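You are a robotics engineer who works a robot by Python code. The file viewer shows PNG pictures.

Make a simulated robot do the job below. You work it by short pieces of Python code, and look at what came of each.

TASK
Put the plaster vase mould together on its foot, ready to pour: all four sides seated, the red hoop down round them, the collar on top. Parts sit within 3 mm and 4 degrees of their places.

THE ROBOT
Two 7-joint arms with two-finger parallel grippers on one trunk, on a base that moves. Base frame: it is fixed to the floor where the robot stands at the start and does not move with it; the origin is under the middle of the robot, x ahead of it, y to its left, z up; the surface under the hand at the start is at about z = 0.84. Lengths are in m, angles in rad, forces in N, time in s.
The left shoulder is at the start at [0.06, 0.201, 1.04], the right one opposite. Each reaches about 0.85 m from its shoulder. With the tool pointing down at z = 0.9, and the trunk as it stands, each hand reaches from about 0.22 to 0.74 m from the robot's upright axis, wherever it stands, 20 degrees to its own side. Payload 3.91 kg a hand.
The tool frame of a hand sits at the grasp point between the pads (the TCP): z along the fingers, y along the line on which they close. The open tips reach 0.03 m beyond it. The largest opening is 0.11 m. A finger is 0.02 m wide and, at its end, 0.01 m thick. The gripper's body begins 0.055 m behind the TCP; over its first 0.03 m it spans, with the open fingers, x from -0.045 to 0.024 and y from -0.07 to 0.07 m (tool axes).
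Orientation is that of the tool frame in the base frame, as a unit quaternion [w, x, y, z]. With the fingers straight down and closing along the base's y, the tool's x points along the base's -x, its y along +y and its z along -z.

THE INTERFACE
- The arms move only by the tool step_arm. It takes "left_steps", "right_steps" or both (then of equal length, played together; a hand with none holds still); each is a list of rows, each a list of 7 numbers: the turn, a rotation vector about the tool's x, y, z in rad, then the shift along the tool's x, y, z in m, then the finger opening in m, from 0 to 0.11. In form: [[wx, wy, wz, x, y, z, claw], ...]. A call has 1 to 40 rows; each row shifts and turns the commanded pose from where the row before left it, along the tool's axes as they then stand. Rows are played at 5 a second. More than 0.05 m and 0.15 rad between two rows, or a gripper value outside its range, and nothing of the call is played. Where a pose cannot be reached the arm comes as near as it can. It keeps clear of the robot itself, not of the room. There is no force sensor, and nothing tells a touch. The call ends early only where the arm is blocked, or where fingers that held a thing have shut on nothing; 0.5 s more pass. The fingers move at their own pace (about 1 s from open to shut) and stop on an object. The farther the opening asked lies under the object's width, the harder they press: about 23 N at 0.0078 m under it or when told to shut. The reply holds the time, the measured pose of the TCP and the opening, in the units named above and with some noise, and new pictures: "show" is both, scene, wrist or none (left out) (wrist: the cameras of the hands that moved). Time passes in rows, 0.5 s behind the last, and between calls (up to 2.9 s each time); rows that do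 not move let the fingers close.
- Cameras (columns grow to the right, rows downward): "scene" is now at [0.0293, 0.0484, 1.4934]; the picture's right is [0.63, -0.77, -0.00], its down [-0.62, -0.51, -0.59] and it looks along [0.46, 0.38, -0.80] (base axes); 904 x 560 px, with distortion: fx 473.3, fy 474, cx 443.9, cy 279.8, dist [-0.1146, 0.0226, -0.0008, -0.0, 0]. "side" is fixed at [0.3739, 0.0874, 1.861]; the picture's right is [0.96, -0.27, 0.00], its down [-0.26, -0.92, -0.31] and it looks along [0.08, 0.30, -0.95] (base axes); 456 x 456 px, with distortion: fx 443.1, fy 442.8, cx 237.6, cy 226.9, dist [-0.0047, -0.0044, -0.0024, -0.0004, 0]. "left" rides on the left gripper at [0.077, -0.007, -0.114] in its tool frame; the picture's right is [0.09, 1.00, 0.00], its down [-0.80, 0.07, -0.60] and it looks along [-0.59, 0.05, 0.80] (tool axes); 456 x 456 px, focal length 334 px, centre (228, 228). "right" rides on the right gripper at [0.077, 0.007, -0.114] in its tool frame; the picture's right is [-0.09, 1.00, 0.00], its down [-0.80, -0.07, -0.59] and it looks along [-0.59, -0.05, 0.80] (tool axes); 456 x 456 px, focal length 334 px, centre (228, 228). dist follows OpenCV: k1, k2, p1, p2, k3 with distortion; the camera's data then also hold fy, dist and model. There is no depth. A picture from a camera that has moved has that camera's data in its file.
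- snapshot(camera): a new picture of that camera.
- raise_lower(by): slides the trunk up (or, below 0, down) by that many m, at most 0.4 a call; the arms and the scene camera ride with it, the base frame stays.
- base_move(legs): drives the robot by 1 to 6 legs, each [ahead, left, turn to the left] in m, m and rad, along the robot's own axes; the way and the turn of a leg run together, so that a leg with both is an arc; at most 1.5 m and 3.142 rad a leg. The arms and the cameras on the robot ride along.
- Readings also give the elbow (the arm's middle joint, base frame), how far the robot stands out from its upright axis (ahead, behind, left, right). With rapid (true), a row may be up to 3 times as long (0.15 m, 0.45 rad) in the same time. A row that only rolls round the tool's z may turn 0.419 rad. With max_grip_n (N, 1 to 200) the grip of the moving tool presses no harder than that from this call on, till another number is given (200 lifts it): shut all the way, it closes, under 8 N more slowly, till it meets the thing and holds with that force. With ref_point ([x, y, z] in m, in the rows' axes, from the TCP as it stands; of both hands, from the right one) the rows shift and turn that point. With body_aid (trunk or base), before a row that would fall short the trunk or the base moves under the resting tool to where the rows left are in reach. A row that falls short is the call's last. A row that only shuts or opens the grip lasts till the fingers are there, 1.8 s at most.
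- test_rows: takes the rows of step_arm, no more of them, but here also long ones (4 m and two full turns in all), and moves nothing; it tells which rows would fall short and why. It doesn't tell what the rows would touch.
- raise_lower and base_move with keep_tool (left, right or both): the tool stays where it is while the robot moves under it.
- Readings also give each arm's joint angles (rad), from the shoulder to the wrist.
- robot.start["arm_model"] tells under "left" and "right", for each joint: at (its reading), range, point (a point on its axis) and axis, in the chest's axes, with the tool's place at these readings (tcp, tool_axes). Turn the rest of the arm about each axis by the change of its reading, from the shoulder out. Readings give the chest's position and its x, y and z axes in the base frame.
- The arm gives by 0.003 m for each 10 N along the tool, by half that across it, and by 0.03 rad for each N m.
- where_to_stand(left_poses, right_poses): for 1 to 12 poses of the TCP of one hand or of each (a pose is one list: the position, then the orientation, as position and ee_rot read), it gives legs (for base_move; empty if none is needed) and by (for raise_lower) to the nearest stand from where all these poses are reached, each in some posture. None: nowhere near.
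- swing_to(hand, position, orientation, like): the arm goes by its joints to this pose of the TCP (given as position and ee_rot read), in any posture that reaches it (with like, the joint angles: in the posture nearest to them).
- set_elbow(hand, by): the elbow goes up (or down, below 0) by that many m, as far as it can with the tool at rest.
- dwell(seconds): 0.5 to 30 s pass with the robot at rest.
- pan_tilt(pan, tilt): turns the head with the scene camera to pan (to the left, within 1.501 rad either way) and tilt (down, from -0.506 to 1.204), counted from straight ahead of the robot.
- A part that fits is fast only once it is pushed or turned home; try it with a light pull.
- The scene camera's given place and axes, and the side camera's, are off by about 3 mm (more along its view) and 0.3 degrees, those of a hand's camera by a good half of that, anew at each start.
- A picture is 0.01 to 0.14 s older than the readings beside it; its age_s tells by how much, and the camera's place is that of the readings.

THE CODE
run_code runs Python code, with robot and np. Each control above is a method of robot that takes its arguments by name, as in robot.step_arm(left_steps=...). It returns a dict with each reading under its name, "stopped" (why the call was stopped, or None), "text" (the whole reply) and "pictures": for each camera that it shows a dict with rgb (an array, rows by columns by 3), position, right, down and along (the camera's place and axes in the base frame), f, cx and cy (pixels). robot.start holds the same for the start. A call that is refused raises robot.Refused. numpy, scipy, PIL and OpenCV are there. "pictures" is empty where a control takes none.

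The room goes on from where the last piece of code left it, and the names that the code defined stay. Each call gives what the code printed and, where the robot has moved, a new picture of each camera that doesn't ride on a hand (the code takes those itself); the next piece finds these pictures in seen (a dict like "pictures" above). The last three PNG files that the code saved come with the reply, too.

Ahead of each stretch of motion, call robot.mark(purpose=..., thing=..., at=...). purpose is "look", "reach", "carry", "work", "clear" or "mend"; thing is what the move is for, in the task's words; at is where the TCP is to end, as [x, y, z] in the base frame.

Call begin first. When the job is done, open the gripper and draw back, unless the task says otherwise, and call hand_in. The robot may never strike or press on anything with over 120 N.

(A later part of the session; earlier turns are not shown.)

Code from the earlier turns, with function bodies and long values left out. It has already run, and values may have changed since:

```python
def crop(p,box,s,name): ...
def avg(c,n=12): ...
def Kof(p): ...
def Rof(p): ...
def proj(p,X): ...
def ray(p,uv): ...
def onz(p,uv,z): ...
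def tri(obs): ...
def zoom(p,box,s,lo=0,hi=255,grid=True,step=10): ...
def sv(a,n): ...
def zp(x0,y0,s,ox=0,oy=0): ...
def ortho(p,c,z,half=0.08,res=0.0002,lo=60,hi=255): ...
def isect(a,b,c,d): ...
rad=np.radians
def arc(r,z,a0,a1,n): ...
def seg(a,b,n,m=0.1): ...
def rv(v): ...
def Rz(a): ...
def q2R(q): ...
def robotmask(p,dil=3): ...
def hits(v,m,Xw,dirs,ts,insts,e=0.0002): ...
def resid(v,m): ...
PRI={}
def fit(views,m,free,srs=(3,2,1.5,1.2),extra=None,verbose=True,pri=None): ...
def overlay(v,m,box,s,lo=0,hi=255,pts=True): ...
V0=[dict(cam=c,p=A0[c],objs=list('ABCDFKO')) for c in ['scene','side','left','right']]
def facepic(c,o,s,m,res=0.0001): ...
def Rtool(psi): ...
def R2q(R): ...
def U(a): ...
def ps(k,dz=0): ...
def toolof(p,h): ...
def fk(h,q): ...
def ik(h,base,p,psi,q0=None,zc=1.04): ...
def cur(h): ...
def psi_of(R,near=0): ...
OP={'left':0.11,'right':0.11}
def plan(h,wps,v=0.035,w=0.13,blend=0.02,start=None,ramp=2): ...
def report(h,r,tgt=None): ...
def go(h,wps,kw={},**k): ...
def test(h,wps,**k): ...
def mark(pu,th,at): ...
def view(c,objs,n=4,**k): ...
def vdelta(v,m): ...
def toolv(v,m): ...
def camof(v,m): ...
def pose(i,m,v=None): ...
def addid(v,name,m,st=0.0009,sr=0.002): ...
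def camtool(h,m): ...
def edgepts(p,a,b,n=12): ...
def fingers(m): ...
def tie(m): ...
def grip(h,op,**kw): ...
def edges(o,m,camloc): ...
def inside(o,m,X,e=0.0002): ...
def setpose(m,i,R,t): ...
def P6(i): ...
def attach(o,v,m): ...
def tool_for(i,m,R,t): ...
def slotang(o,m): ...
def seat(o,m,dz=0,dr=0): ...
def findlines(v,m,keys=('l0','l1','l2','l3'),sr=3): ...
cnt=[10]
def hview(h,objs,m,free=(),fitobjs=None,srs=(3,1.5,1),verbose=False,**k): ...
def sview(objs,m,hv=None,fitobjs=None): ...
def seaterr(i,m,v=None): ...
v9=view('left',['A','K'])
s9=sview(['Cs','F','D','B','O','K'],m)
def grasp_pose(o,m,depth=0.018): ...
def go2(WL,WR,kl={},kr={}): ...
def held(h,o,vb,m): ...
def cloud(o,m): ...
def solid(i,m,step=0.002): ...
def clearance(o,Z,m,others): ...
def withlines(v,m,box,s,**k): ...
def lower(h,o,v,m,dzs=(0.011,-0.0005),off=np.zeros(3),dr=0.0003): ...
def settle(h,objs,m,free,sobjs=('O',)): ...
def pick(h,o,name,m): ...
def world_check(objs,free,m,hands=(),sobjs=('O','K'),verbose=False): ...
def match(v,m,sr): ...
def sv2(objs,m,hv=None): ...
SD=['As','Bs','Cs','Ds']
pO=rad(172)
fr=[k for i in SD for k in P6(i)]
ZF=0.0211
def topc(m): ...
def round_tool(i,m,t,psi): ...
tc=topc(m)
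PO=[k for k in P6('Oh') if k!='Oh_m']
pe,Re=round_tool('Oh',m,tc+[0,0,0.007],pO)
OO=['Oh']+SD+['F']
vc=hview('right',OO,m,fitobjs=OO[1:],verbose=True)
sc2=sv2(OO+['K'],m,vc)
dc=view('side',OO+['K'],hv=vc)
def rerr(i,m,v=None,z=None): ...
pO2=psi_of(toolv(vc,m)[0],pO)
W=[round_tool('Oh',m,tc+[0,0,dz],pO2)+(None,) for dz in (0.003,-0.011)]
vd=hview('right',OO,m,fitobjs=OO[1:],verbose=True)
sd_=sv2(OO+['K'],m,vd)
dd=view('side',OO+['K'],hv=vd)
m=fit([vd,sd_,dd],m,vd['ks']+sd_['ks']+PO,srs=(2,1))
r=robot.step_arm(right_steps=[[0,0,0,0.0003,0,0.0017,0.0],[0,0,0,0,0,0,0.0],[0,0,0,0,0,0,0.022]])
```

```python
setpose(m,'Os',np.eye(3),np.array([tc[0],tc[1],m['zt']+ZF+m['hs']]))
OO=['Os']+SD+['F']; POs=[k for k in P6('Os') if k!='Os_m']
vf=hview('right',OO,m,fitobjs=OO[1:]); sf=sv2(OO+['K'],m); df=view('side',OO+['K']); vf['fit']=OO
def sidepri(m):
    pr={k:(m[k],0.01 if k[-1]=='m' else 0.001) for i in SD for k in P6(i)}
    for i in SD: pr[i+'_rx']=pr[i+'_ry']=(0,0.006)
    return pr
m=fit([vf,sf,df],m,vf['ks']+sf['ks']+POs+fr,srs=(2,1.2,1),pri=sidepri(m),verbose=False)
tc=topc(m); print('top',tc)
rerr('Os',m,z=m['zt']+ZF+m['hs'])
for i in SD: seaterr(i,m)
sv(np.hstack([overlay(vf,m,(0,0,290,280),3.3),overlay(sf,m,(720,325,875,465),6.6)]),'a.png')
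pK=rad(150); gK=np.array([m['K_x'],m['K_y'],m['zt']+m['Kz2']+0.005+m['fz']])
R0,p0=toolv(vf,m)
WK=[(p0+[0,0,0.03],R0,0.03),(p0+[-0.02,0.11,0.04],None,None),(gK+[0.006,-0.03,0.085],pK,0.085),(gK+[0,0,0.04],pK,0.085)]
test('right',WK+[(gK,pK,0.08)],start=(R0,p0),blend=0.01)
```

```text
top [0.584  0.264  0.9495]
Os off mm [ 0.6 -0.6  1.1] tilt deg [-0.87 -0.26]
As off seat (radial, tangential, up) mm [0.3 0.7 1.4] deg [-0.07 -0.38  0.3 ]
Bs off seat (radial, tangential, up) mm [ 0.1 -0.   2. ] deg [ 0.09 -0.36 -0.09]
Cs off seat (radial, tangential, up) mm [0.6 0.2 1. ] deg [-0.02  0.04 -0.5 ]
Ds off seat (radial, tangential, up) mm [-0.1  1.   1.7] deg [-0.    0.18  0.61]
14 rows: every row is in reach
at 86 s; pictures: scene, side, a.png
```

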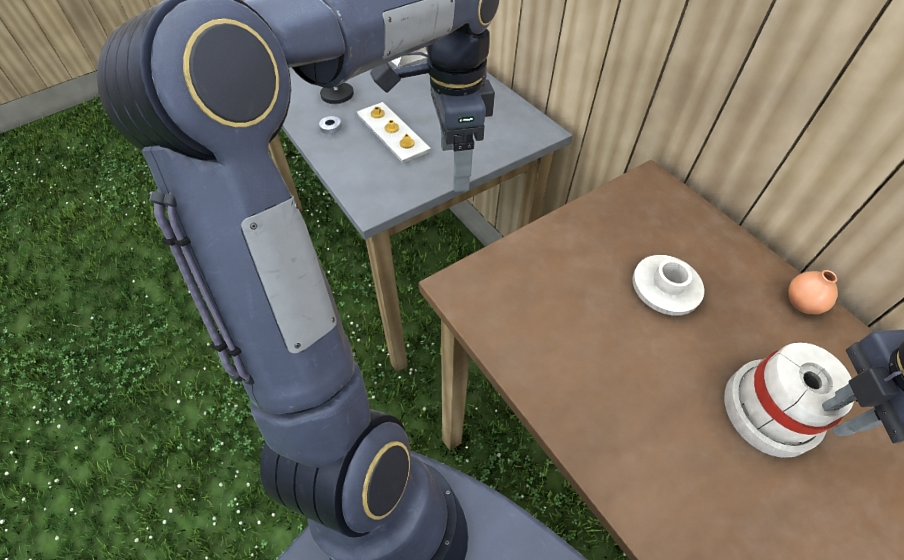

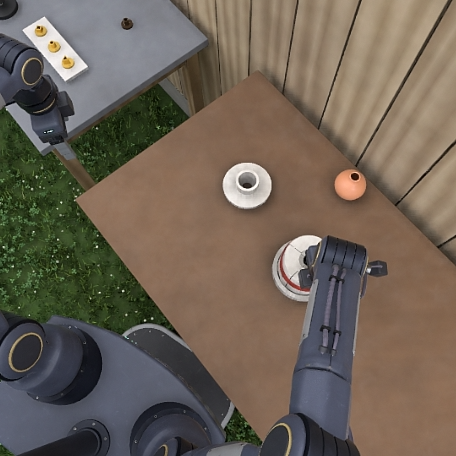

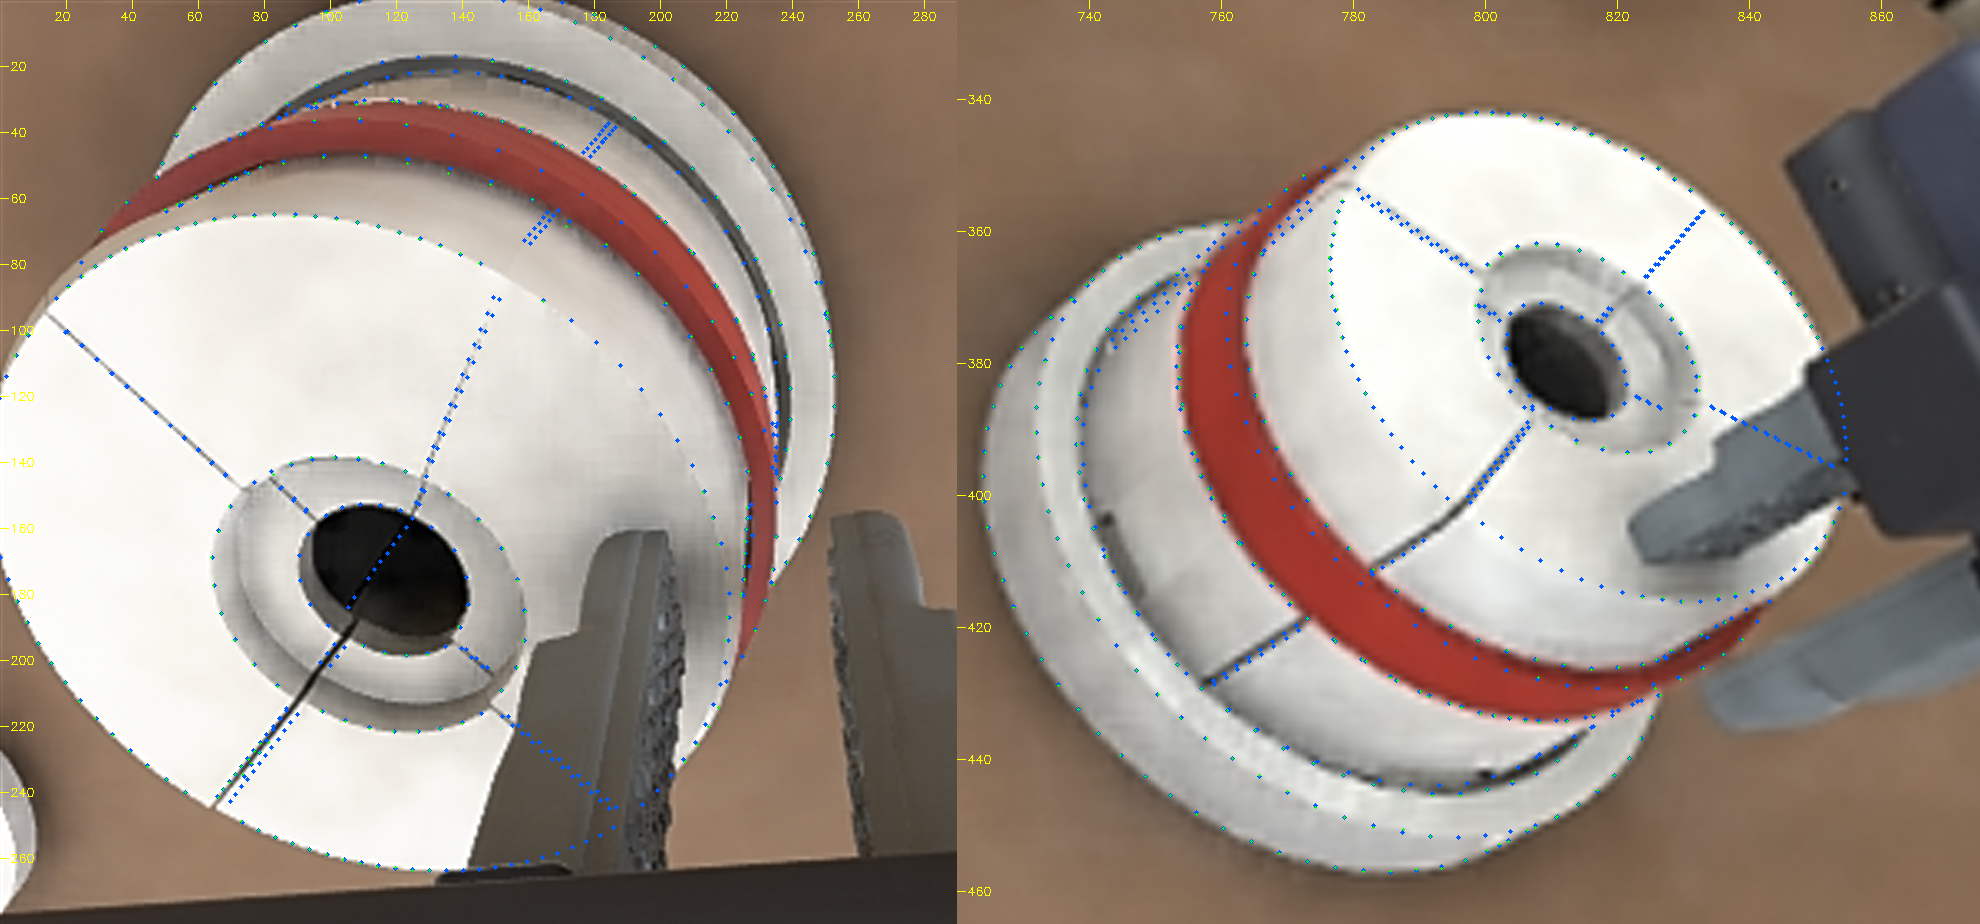

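```python
mark('reach','collar',gK)
r=go('right',WK,start=(R0,p0),blend=0.01)
vk1=hview('right',['K'],m,verbose=True,srs=(4,2,1))
Rt,pt=toolv(vk1,m); print('to grasp',Rt.T@(gK-pt)*1000)
sv(overlay(vk1,m,(50,0,400,280),3),'a.png')
```

```text
right t 89.9 stopped None p [0.5143 0.5038 0.9256] read [0.5147, 0.5036, 0.9254] psi 150.12 zaxis [ 0.0049 -0.0076] op 0.0854 q [-0.435, 1.314, -0.003, 0.529, -0.325, 1.459, -1.408] err mm [-2.4 -0.4 -4.4]
[('right', 112, 0.29)]
v52d0 0.3±0.1; v52d1 -0.4±0.1; v52d2 0.1±0.1; v52d3 0.7±1.8; v52d4 -1.7±1.8; v52d5 -0.0±3.0
to grasp [ 1.0643 -1.8096 35.7625]
at 90 s; pictures: scene, side, a.png
```

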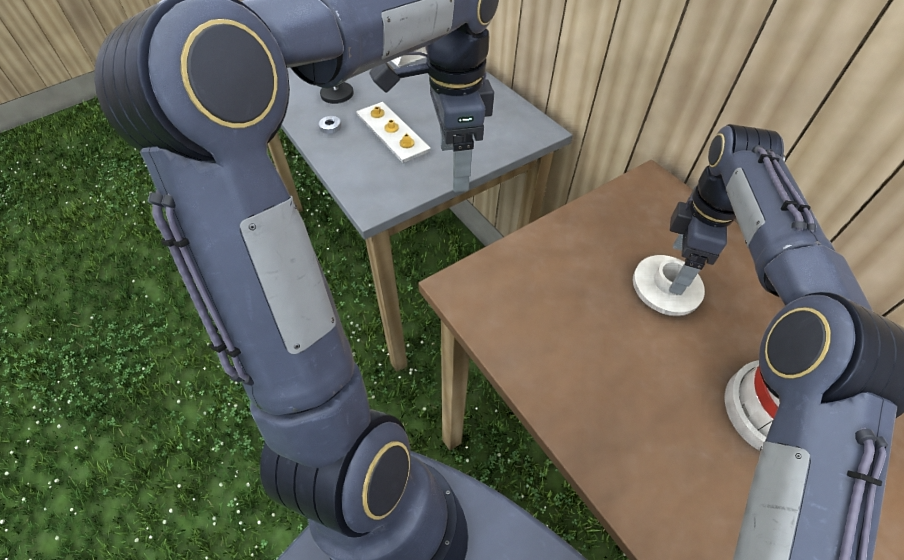

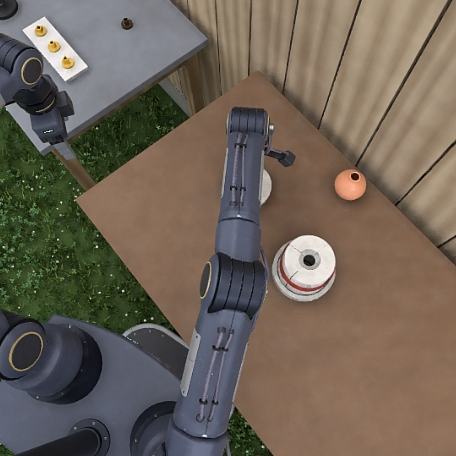

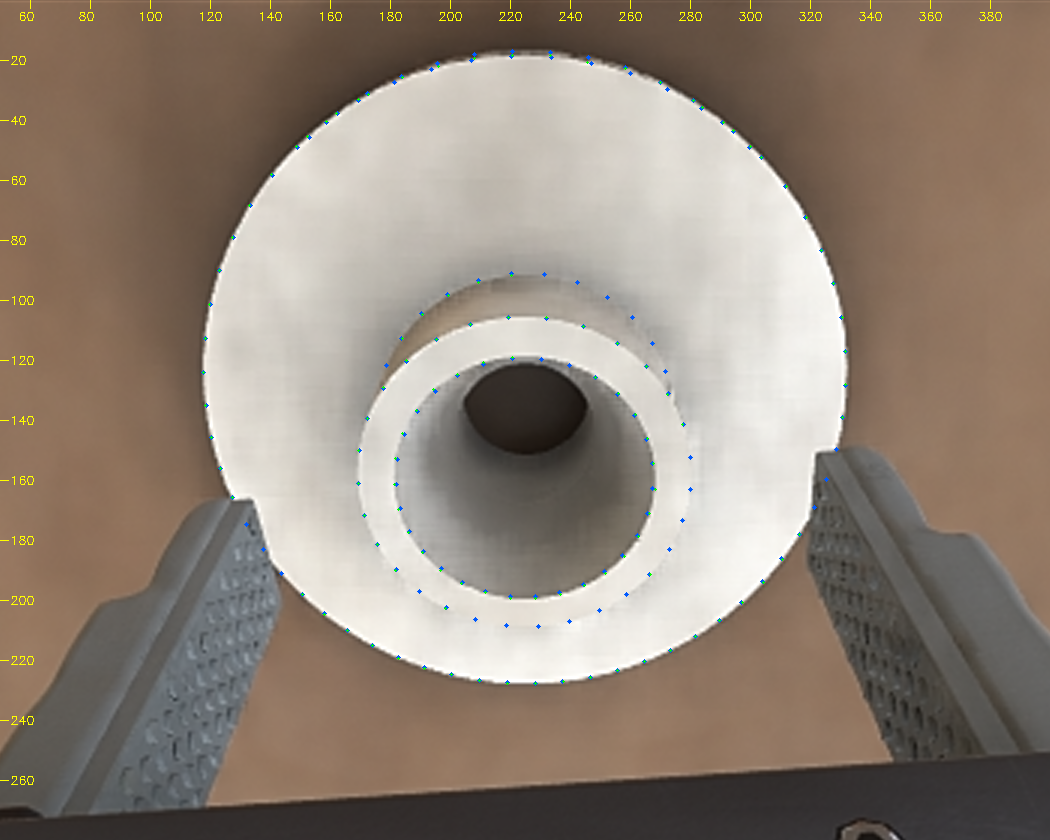

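```python
r=go('right',[(gK+[0,0,0.02],pK,0.077),(gK,pK,0.068)],start=toolv(vk1,m),v=0.012,blend=0.004,ramp=1)
vk2=hview('right',['K'],m,verbose=True); Rt,pt=toolv(vk2,m); e=Rt.T@(gK-pt)*1000; print('grasp error',e)
if np.abs(e[:2]).max()<2: r=grip('right',0.046)
dg=view('side',OO,n=8)
m=fit([vf,sf,dg],m,vf['ks']+sf['ks']+POs+fr,srs=(1.5,1),pri=sidepri(m),verbose=False)
tc=topc(m); print('top',tc); rerr('Os',m,z=m['zt']+ZF+m['hs'])
for i in SD: seaterr(i,m)
sv(np.hstack([zoom(avg('right',2),(80,0,380,280),3.3,step=20)[:924],overlay(dg,m,(260,220,350,310),924/90)[:924]]),'a.png')
```

```text
right t 91.4 stopped None p [0.5165 0.5045 0.8885] read [0.5172, 0.5047, 0.8888] psi 150.19 zaxis [-0.0017 -0.0016] op 0.0677 q [-0.41, 1.349, -0.002, 0.565, -0.323, 1.381, -1.408] err mm [-0.2  0.3 -1.4]
[('right', 88, 0.24)]
v53d0 0.7±0.1; v53d1 -0.4±0.1; v53d2 0.5±0.1; v53d3 0.9±2.0; v53d4 0.5±1.8; v53d5 0.0±3.0
grasp error [-0.4708  0.1309 -0.9554]
right t 92.0 stopped None p [0.5167 0.5049 0.8889] read [0.5174, 0.5051, 0.8892] psi 150.18 zaxis [-0.0012 -0.0028] op 0.0554 q [-0.412, 1.353, -0.002, 0.559, -0.325, 1.386, -1.408] 
top [0.5839 0.2638 0.9495]
Os off mm [ 0.6 -0.6  1.1] tilt deg [-0.85 -0.18]
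As off seat (radial, tangential, up) mm [0.3 0.5 1.5] deg [-0.06 -0.39  0.3 ]
Bs off seat (radial, tangential, up) mm [0.1 0.  2. ] deg [ 0.14 -0.28 -0.09]
Cs off seat (radial, tangential, up) mm [0.6 0.2 1. ] deg [-0.08  0.03 -0.44]
Ds off seat (radial, tangential, up) mm [-0.2  1.3  1.7] deg [0.08 0.27 0.72]
at 92 s; pictures: scene, side, a.png
```

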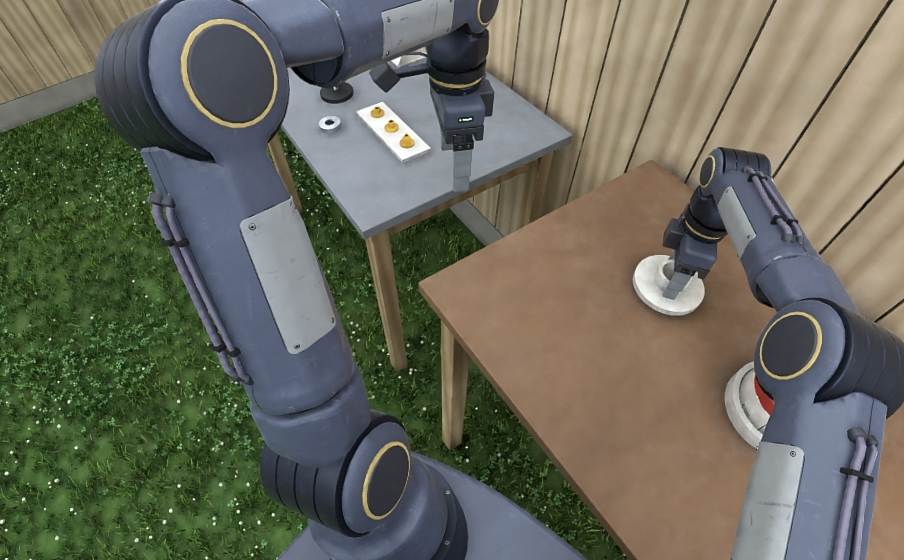

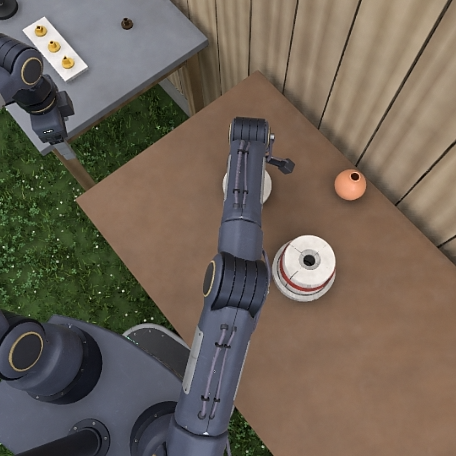

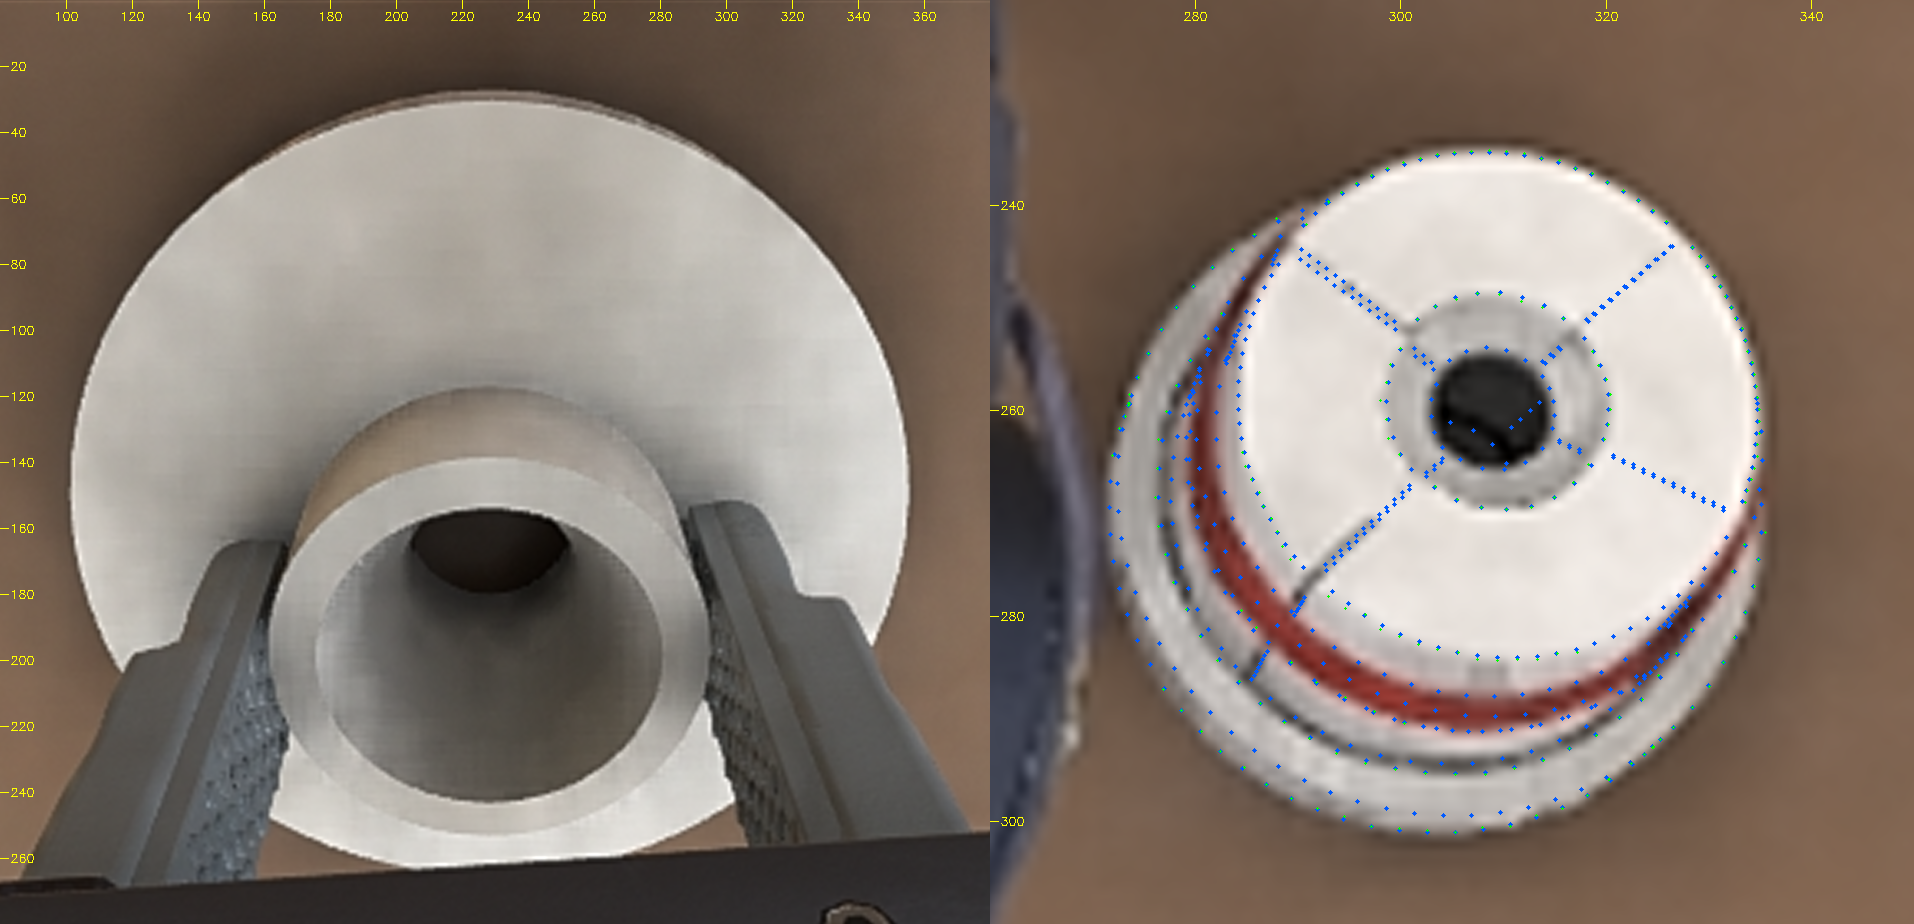

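```python
attach('K',vk2,m); PK=[k for k in P6('Kh') if k!='Kh_m']
vh=view('right',['Kh'])
m=fit([V0[0],V0[1],V0[2],s9,v9,vk1,vk2,vh],m,vk1['ks']+vk2['ks']+PK+['KR','Kz1','Kz2','Kr','Kri','Kz3'],srs=(1.5,1))
R0,p0=cur('right'); pe,Re=round_tool('Kh',m,tc+[-0.001,0,0.009],pK)
W=[(p0+[0,-0.003,0.03],R0,None),(p0+[0.012,-0.055,0.125],None,None),(pe+[-0.008,0.03,0.022],Re,None),(pe,Re,None)]
rows,Z=plan('right',W,blend=0.012); cl=clearance('K',Z,m,SD+['F']); print(cl)
tr_=test('right',W,blend=0.012)
if 'every row' in tr_['text'] and cl.min()>10:
    mark('carry','collar',pe-[0,0,0.015])
    r=go('right',W,blend=0.012)
    OK_=['Kh','Os']+SD+['F']
    vc=view('right',OK_); cnt[0]+=1; vc['ks']=addid(vc,'v%d'%cnt[0],m,st=0.0015,sr=0.003)
    sc3=sview(OK_,m,vc,fitobjs=OK_[1:])
    for k,k0 in zip(sc3['ks'],sf['ks']): m[k]=m[k0]; PRI[k]=(m[k0],PRI[k][1]*1.5)
    m=fit([sc3],m,sc3['ks'],srs=(1.5,1),verbose=False); sc3['fit']=OK_
    dc=view('side',OK_,hv=vc)
    m=fit([vc,sc3,dc],m,vc['ks']+sc3['ks'],srs=(2.5,1.5),verbose=False)
    m=fit([vc,sc3,dc],m,vc['ks']+sc3['ks']+PK,srs=(1.2,1)); rerr('Kh',m,vc)
    sv(np.hstack([overlay(vc,m,(80,0,380,280),3.3)[:924],overlay(sc3,m,(720,315,885,465),6.17)[:924]]),'a.png')
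```

```text
[('scene', 826, 0.18), ('side', 752, 0.16), ('left', 360, 0.18), ('scene', 753, 0.18), ('left', 165, 0.19), ('right', 113, 0.15), ('right', 88, 0.13), ('right', 87, 0.16)]
v52d0 0.3±0.1; v52d1 -0.3±0.1; v52d2 0.2±0.2; v52d3 0.4±1.7; v52d4 -2.2±1.7; v52d5 -0.0±3.0; v53d0 0.6±0.1; v53d1 -0.4±0.1; v53d2 0.6±0.2; v53d3 0.3±1.9; v53d4 -0.2±1.8; v53d5 0.0±3.0; Kh_x 0.5±0.1; Kh_y -0.2±0.0; Kh_z -49.7±0.2; Kh_rx -0.01±0.13; Kh_ry -0.00±0.14; KR 60.0±0.1; Kz1 5.2±0.2; Kz2 16.1±0.1; Kr 28.0±0.0; Kri 21.9±0.0; Kz3 42.6±0.1
[119. 118. 118. 115. 114. 109. 107. 103.  97.  88.  81.  68.  55.  41.  31.  28.  29.  31.  33.  32.  31.  26.  20.  17.  15.]
12 rows: every row is in reach
right t 95.2 stopped None p [0.5817 0.262  1.0082] read [0.5827, 0.2617, 1.0071] psi 150.04 zaxis [-0.0024 -0.0022] op 0.0553 q [-0.199, 0.576, -0.052, 1.414, -0.337, 1.229, -1.623] err mm [-1.6 -1.4 -0. ]
[('right', 139, 0.16), ('scene', 320, 0.11), ('side', 56, 0.13)]
v54d0 2.5±0.2; v54d1 -1.0±0.2; v54d2 -1.0±0.3; v54d3 0.8±1.6; v54d4 -1.5±1.6; v54d5 -0.1±3.0; s55d0 -0.6±0.7; s55d1 -0.7±0.7; s55d2 -0.9±0.7; s55d3 0.8±1.1; s55d4 -0.4±0.9; s55d5 -0.8±1.4; Kh_x 0.5±0.1; Kh_y -0.2±0.0; Kh_z -49.7±0.1; Kh_rx 0.00±0.11; Kh_ry 0.06±0.12
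Kh off mm [-0.1 -2.5  8. ] tilt deg [0.   0.11]
at 95 s; pictures: scene, side
```

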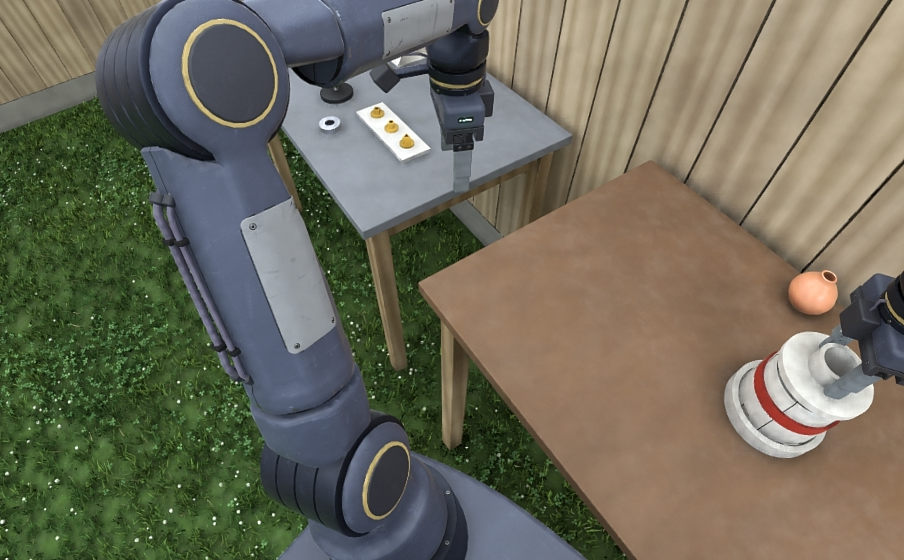

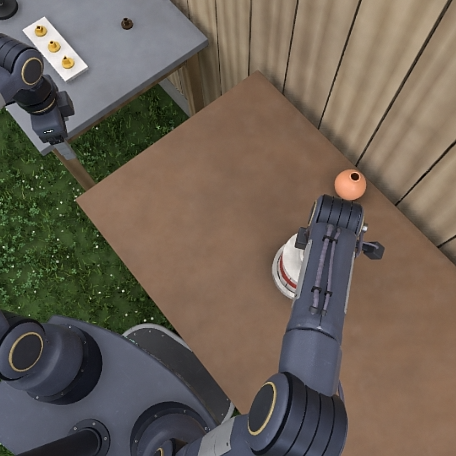

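```python
sv(overlay(vc,m,(80,0,380,280),3),'a.png'); sv(overlay(sc3,m,(720,315,885,465),6),'b.png')
```

```text
at 95 s; pictures: a.png, b.png
```

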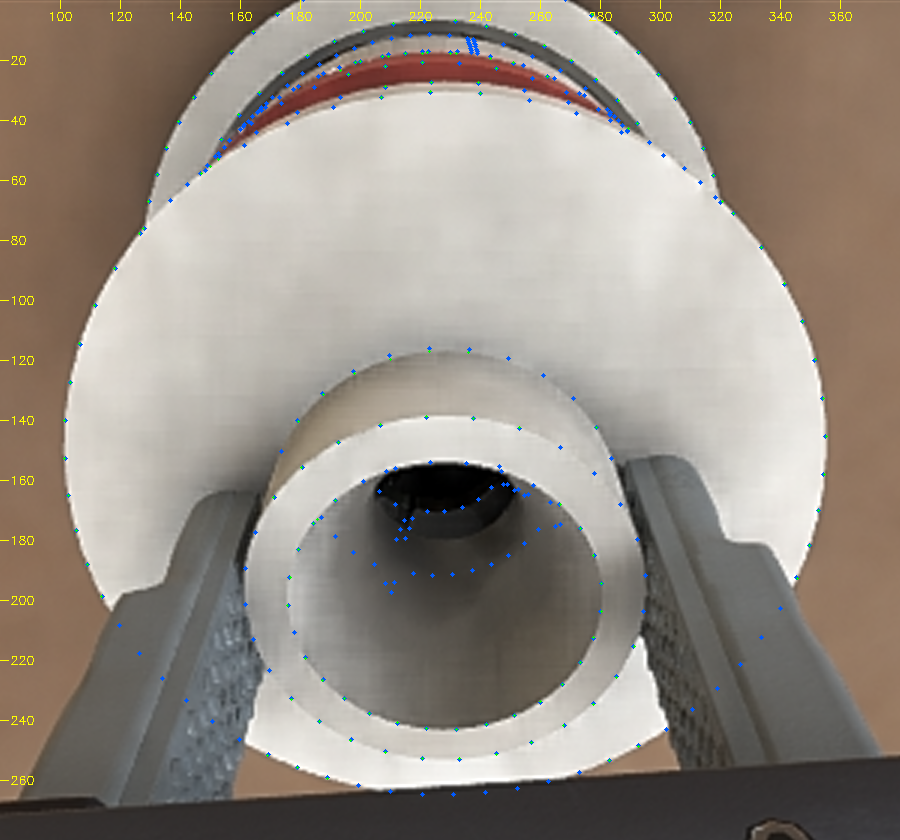

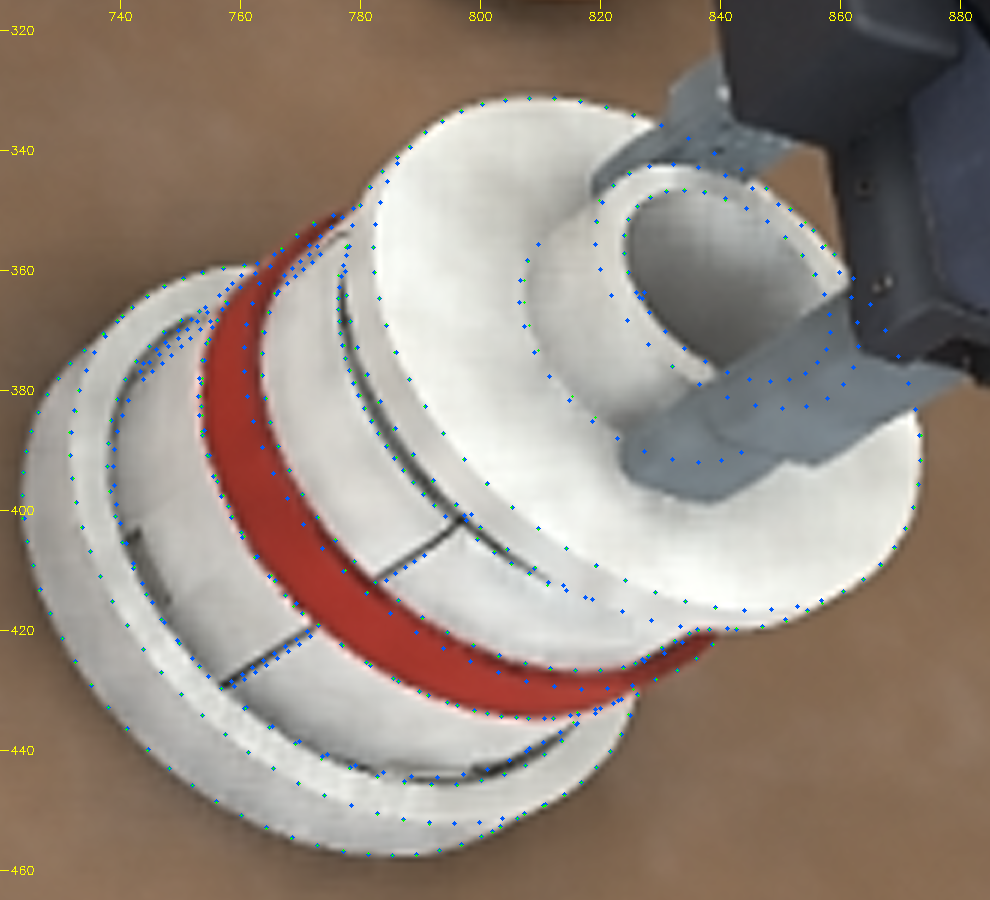

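```python
pK2=psi_of(toolv(vc,m)[0],pK)
W=[round_tool('Kh',m,tc+[0,0,dz],pK2)+(None,) for dz in (0.004,-0.0072)]
r=go('right',W,start=toolv(vc,m),v=0.003,blend=0.0006,ramp=1)
def kcheck(objs,free):
    v=view('right',objs); cnt[0]+=1; v['ks']=addid(v,'v%d'%cnt[0],m,st=0.0015,sr=0.003)
    s=sview(objs,m,v,fitobjs=objs[1:])
    for k,k0 in zip(s['ks'],sf['ks']): m[k]=m[k0]; PRI[k]=(m[k0],PRI[k][1]*1.5)
    m.update(fit([s],m,s['ks'],srs=(1.5,1),verbose=False)); s['fit']=objs
    d=view('side',objs,hv=v)
    m.update(fit([v,s,d],m,v['ks']+s['ks'],srs=(2.5,1.5),verbose=False))
    m.update(fit([v,s,d],m,v['ks']+s['ks']+free,srs=(1.2,1))); e=rerr(objs[0],m,v)
    sv(overlay(v,m,(80,0,380,280),3),'a.png'); sv(overlay(s,m,(720,315,885,465),6),'b.png'); return v,e
vd,e=kcheck(OK_,PK)
```

```text
right t 96.9 stopped None p [0.5828 0.2649 0.9956] read [0.5837, 0.2649, 0.9943] psi 150.17 zaxis [0.0001 0.0015] op 0.0556 q [-0.194, 0.597, -0.051, 1.424, -0.34, 1.194, -1.618] err mm [-1.4  1.5  3.6]
[('right', 135, 0.18), ('scene', 274, 0.11), ('side', 57, 0.21)]
v56d0 1.7±0.2; v56d1 -0.6±0.2; v56d2 -1.1±0.3; v56d3 2.1±1.7; v56d4 0.5±1.7; v56d5 0.0±3.0; s57d0 -0.6±0.7; s57d1 -1.0±0.7; s57d2 -0.9±0.7; s57d3 1.5±1.1; s57d4 -0.1±0.9; s57d5 -1.4±1.4; Kh_x 0.4±0.1; Kh_y -0.2±0.1; Kh_z -49.7±0.1; Kh_rx 0.08±0.12; Kh_ry 0.11±0.12
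Kh off mm [ 0.3  1.  -4.7] tilt deg [-0.03 -0.09]
at 97 s; pictures: scene, side, a.png, b.png
```

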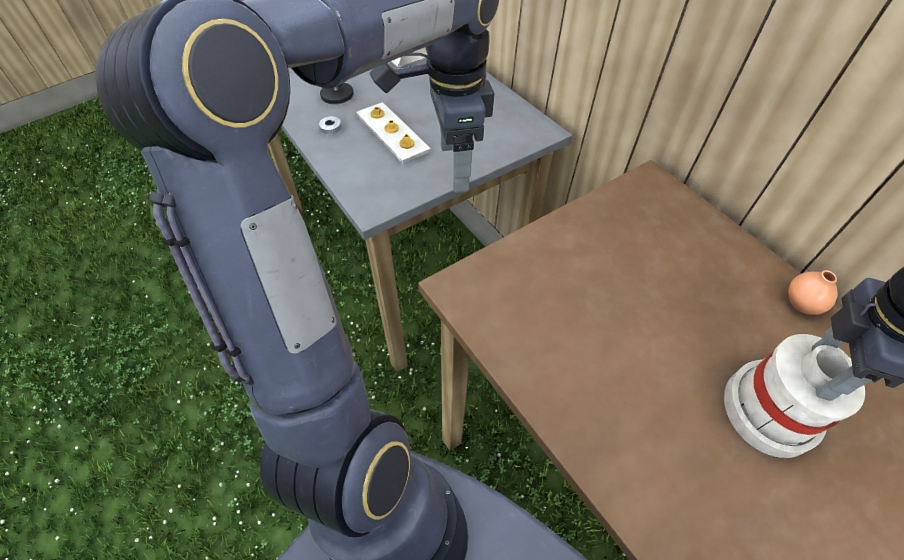

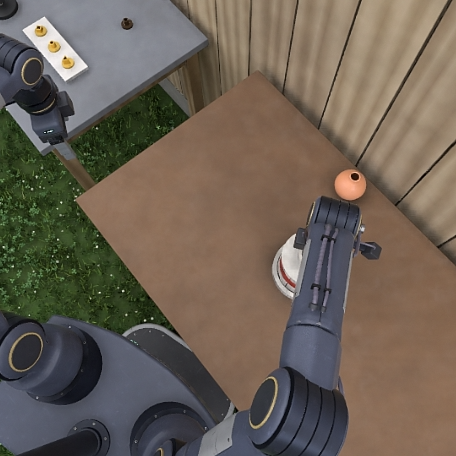

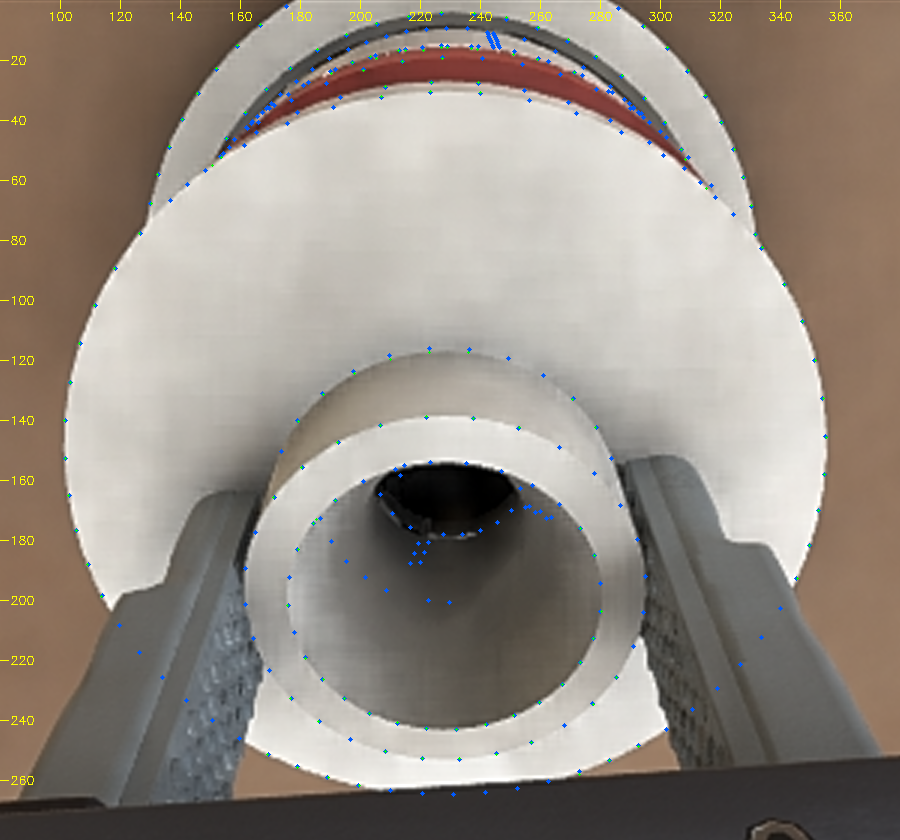

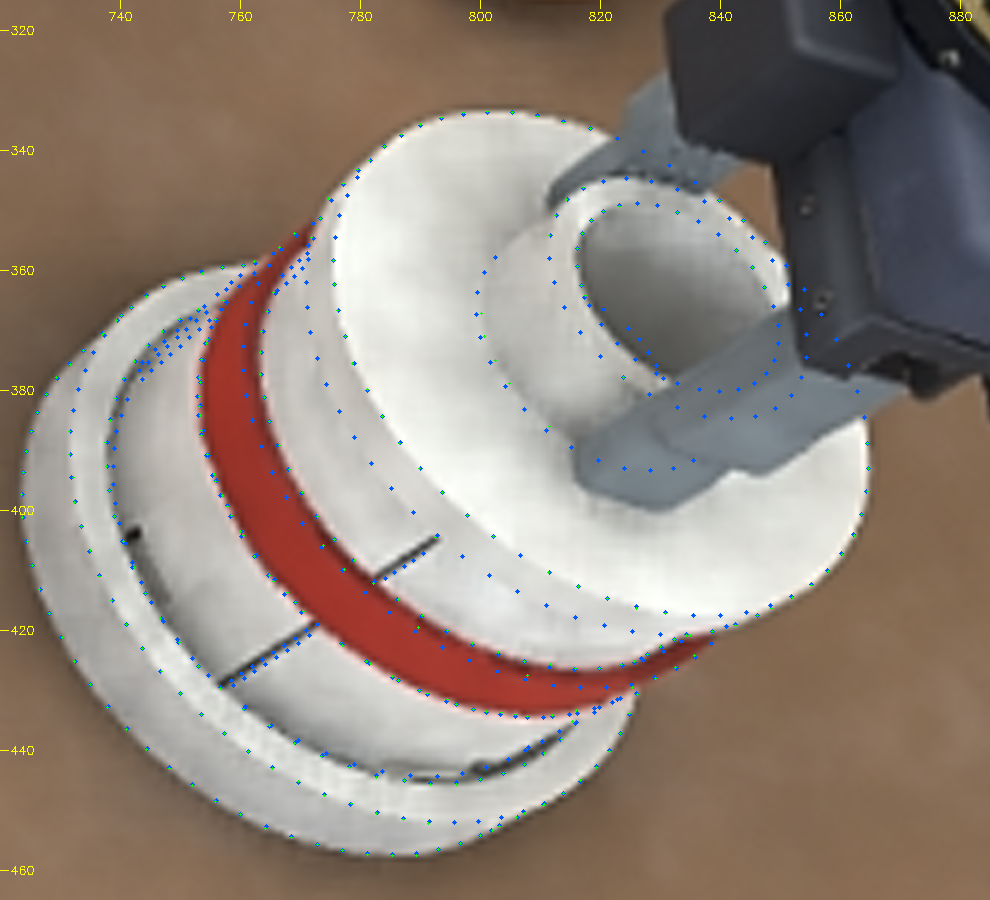

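```python
tg=np.array([0.55,0.07,1.09])
mark('clear','collar',tg)
r=grip('right',0.08)
R,t=pose('Kh',m,vd); setpose(m,'Ks',R,t); PKs=[k for k in P6('Ks') if k!='Ks_m']
ALL=['Ks','Os']+SD+['F']
vz,e=kcheck(ALL,PKs)
```

```text
right t 97.7 stopped None p [0.5843 0.2665 0.9963] read [0.5824, 0.2658, 0.9939] psi 150.24 zaxis [-0.0019 -0.0003] op 0.0798 q [-0.195, 0.6, -0.051, 1.422, -0.34, 1.194, -1.616] 
[('right', 133, 0.19), ('scene', 280, 0.12), ('side', 53, 0.21)]
v58d0 0.1±0.2; v58d1 -0.7±0.2; v58d2 -2.5±0.3; v58d3 1.7±1.7; v58d4 -0.5±1.8; v58d5 -0.0±3.0; s59d0 -0.6±0.7; s59d1 -1.0±0.7; s59d2 -0.8±0.7; s59d3 1.6±1.2; s59d4 -0.1±0.9; s59d5 -1.4±1.4; Ks_x 583.2±0.2; Ks_y 263.3±0.1; Ks_z 104.9±0.3; Ks_rx 0.19±0.14; Ks_ry 0.02±0.13
Ks off mm [-0.8 -0.6 -4.8] tilt deg [ 0.02 -0.19]
at 98 s; pictures: scene, side, a.png, b.png
```

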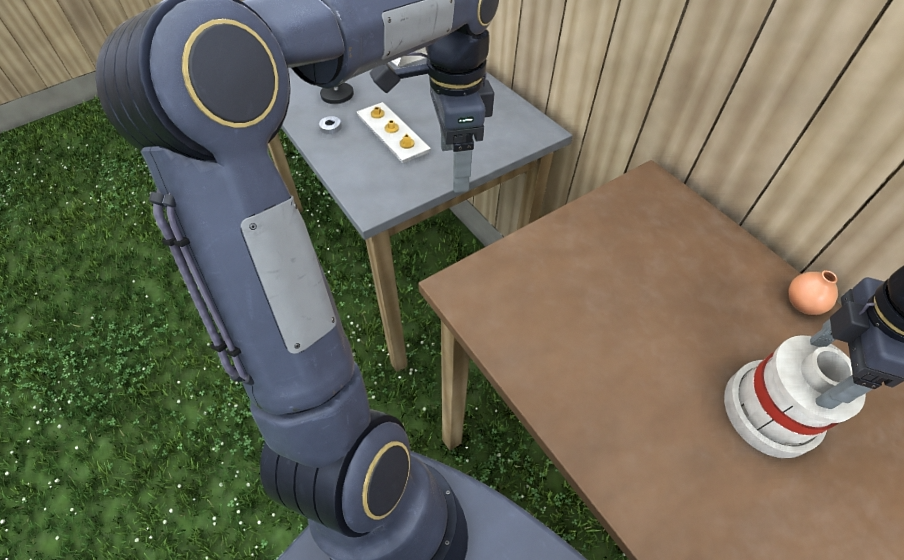

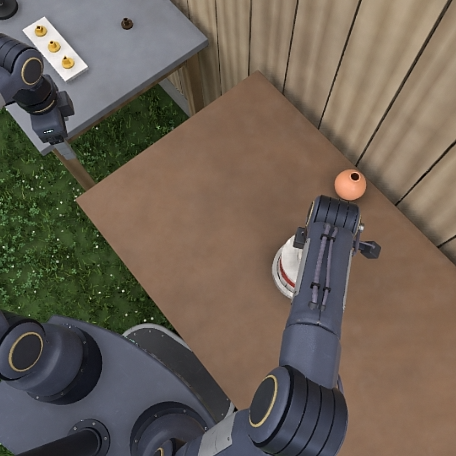

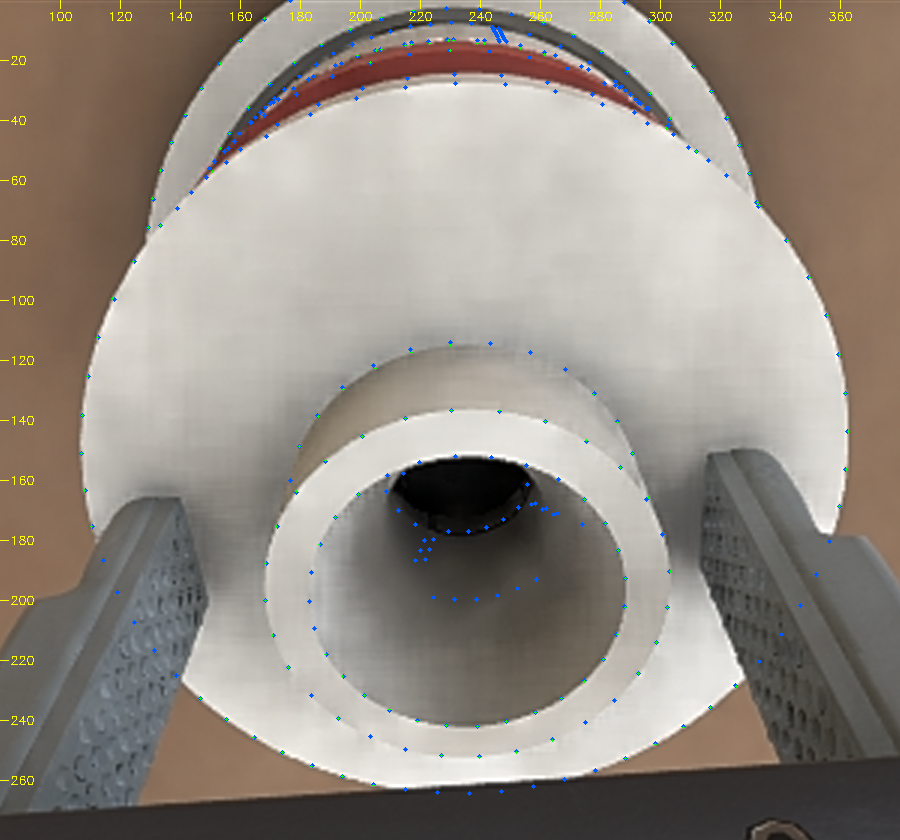

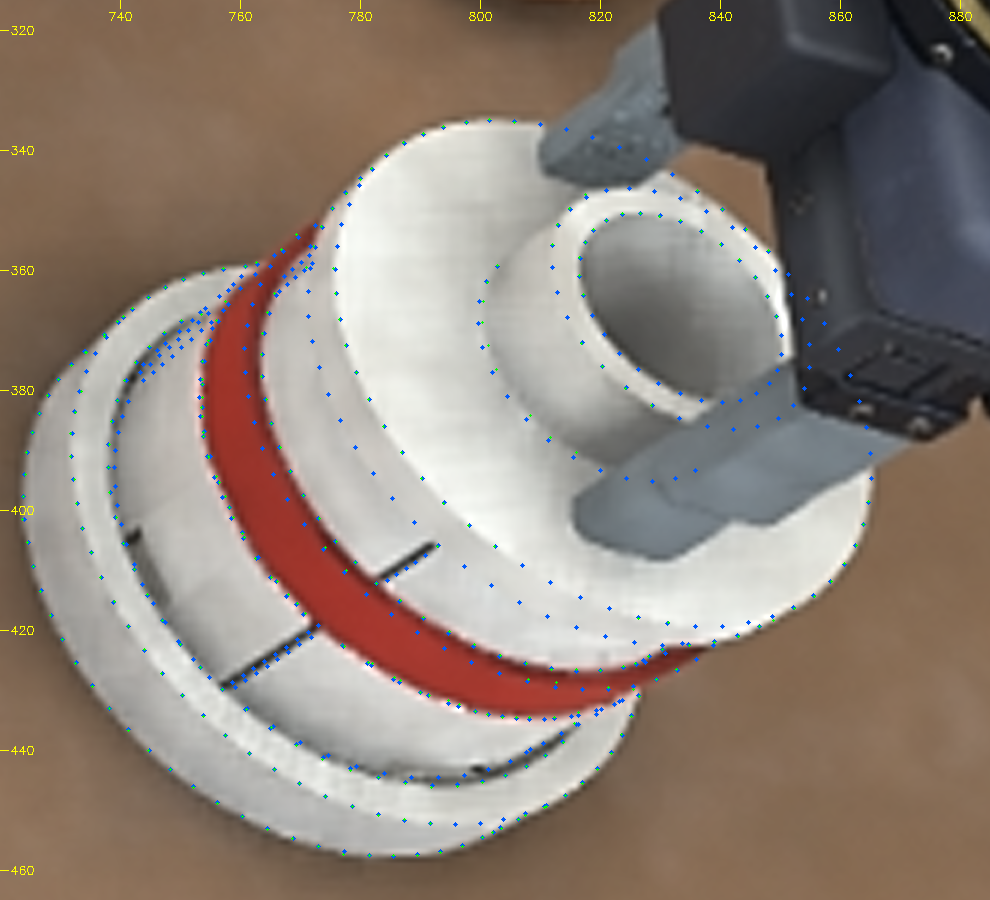

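```python
R0,p0=cur('right'); tg=np.array([0.645,0.125,1.12])
mark('clear','collar',tg)
W=[(p0+[0,0,0.055],R0,0.09),(tg,rad(125),0.11)]
tr_=test('right',W,blend=0.012)
if 'every row' in tr_['text']:
    r=go('right',W,blend=0.012)
    vy=hview('right',ALL,m,srs=(4,2,1),n=8); sy=sv2(ALL,m); dy=view('side',ALL,n=8)
    m=fit([vy,sy,dy,vz],m,vy['ks']+sy['ks']+vz['ks']+PKs+POs+['F_x','F_y'],srs=(1.5,1))
    rerr('Ks',m); rerr('Os',m,z=m['zt']+ZF+m['hs'])
    u=proj(camof(vy,m),[[m['F_x'],m['F_y'],0.9]])[0].astype(int); box=(int(u[0])-85,int(u[1])-95,int(u[0])+85,int(u[1])+75)
    sv(np.hstack([zoom(vy['p'],box,5,step=20),overlay(vy,m,box,5)]),'a.png'); sv(zoom(sy['p'],(715,315,885,465),6,step=20),'b.png')
```

```text
9 rows: every row is in reach
right t 99.9 stopped None p [0.6429 0.1231 1.1157] read [0.6445, 0.1228, 1.1153] psi 124.61 zaxis [-0.0002  0.0062] op 0.1101 q [-0.061, 0.319, -0.159, 1.299, -0.293, 1.492, -1.532] err mm [-2.1 -1.9 -4.3]
[('right', 232, 0.14), ('scene', 327, 0.1), ('side', 150, 0.13), ('right', 133, 0.15)]
v60d0 1.3±0.5; v60d1 -0.5±0.5; v60d2 0.0±0.4; v60d3 -0.4±1.7; v60d4 -2.3±1.7; v60d5 -1.8±2.7; s61d0 -0.6±0.7; s61d1 -0.9±0.7; s61d2 -0.5±0.7; s61d3 0.6±1.1; s61d4 -0.3±0.9; s61d5 -0.4±1.4; v58d0 -0.0±0.2; v58d1 -0.4±0.2; v58d2 -2.2±0.3; v58d3 -0.2±1.5; v58d4 -1.5±1.5; v58d5 -0.1±3.0; Ks_x 583.1±0.1; Ks_y 263.5±0.1; Ks_z 105.2±0.2; Ks_rx 0.11±0.12; Ks_ry -0.04±0.11; Os_x 584.2±0.4; Os_y 263.7±0.4; Os_z 62.3±0.6; Os_rx -0.07±0.81; Os_ry 0.07±0.68; F_x 584.3±0.1; F_y 263.6±0.1
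Ks off mm [-0.9 -0.4 -4.5] tilt deg [-0.04 -0.11]
Os off mm [ 0.2 -0.1  0.6] tilt deg [0.07 0.07]
at 100 s; pictures: scene, side, a.png, b.png
```

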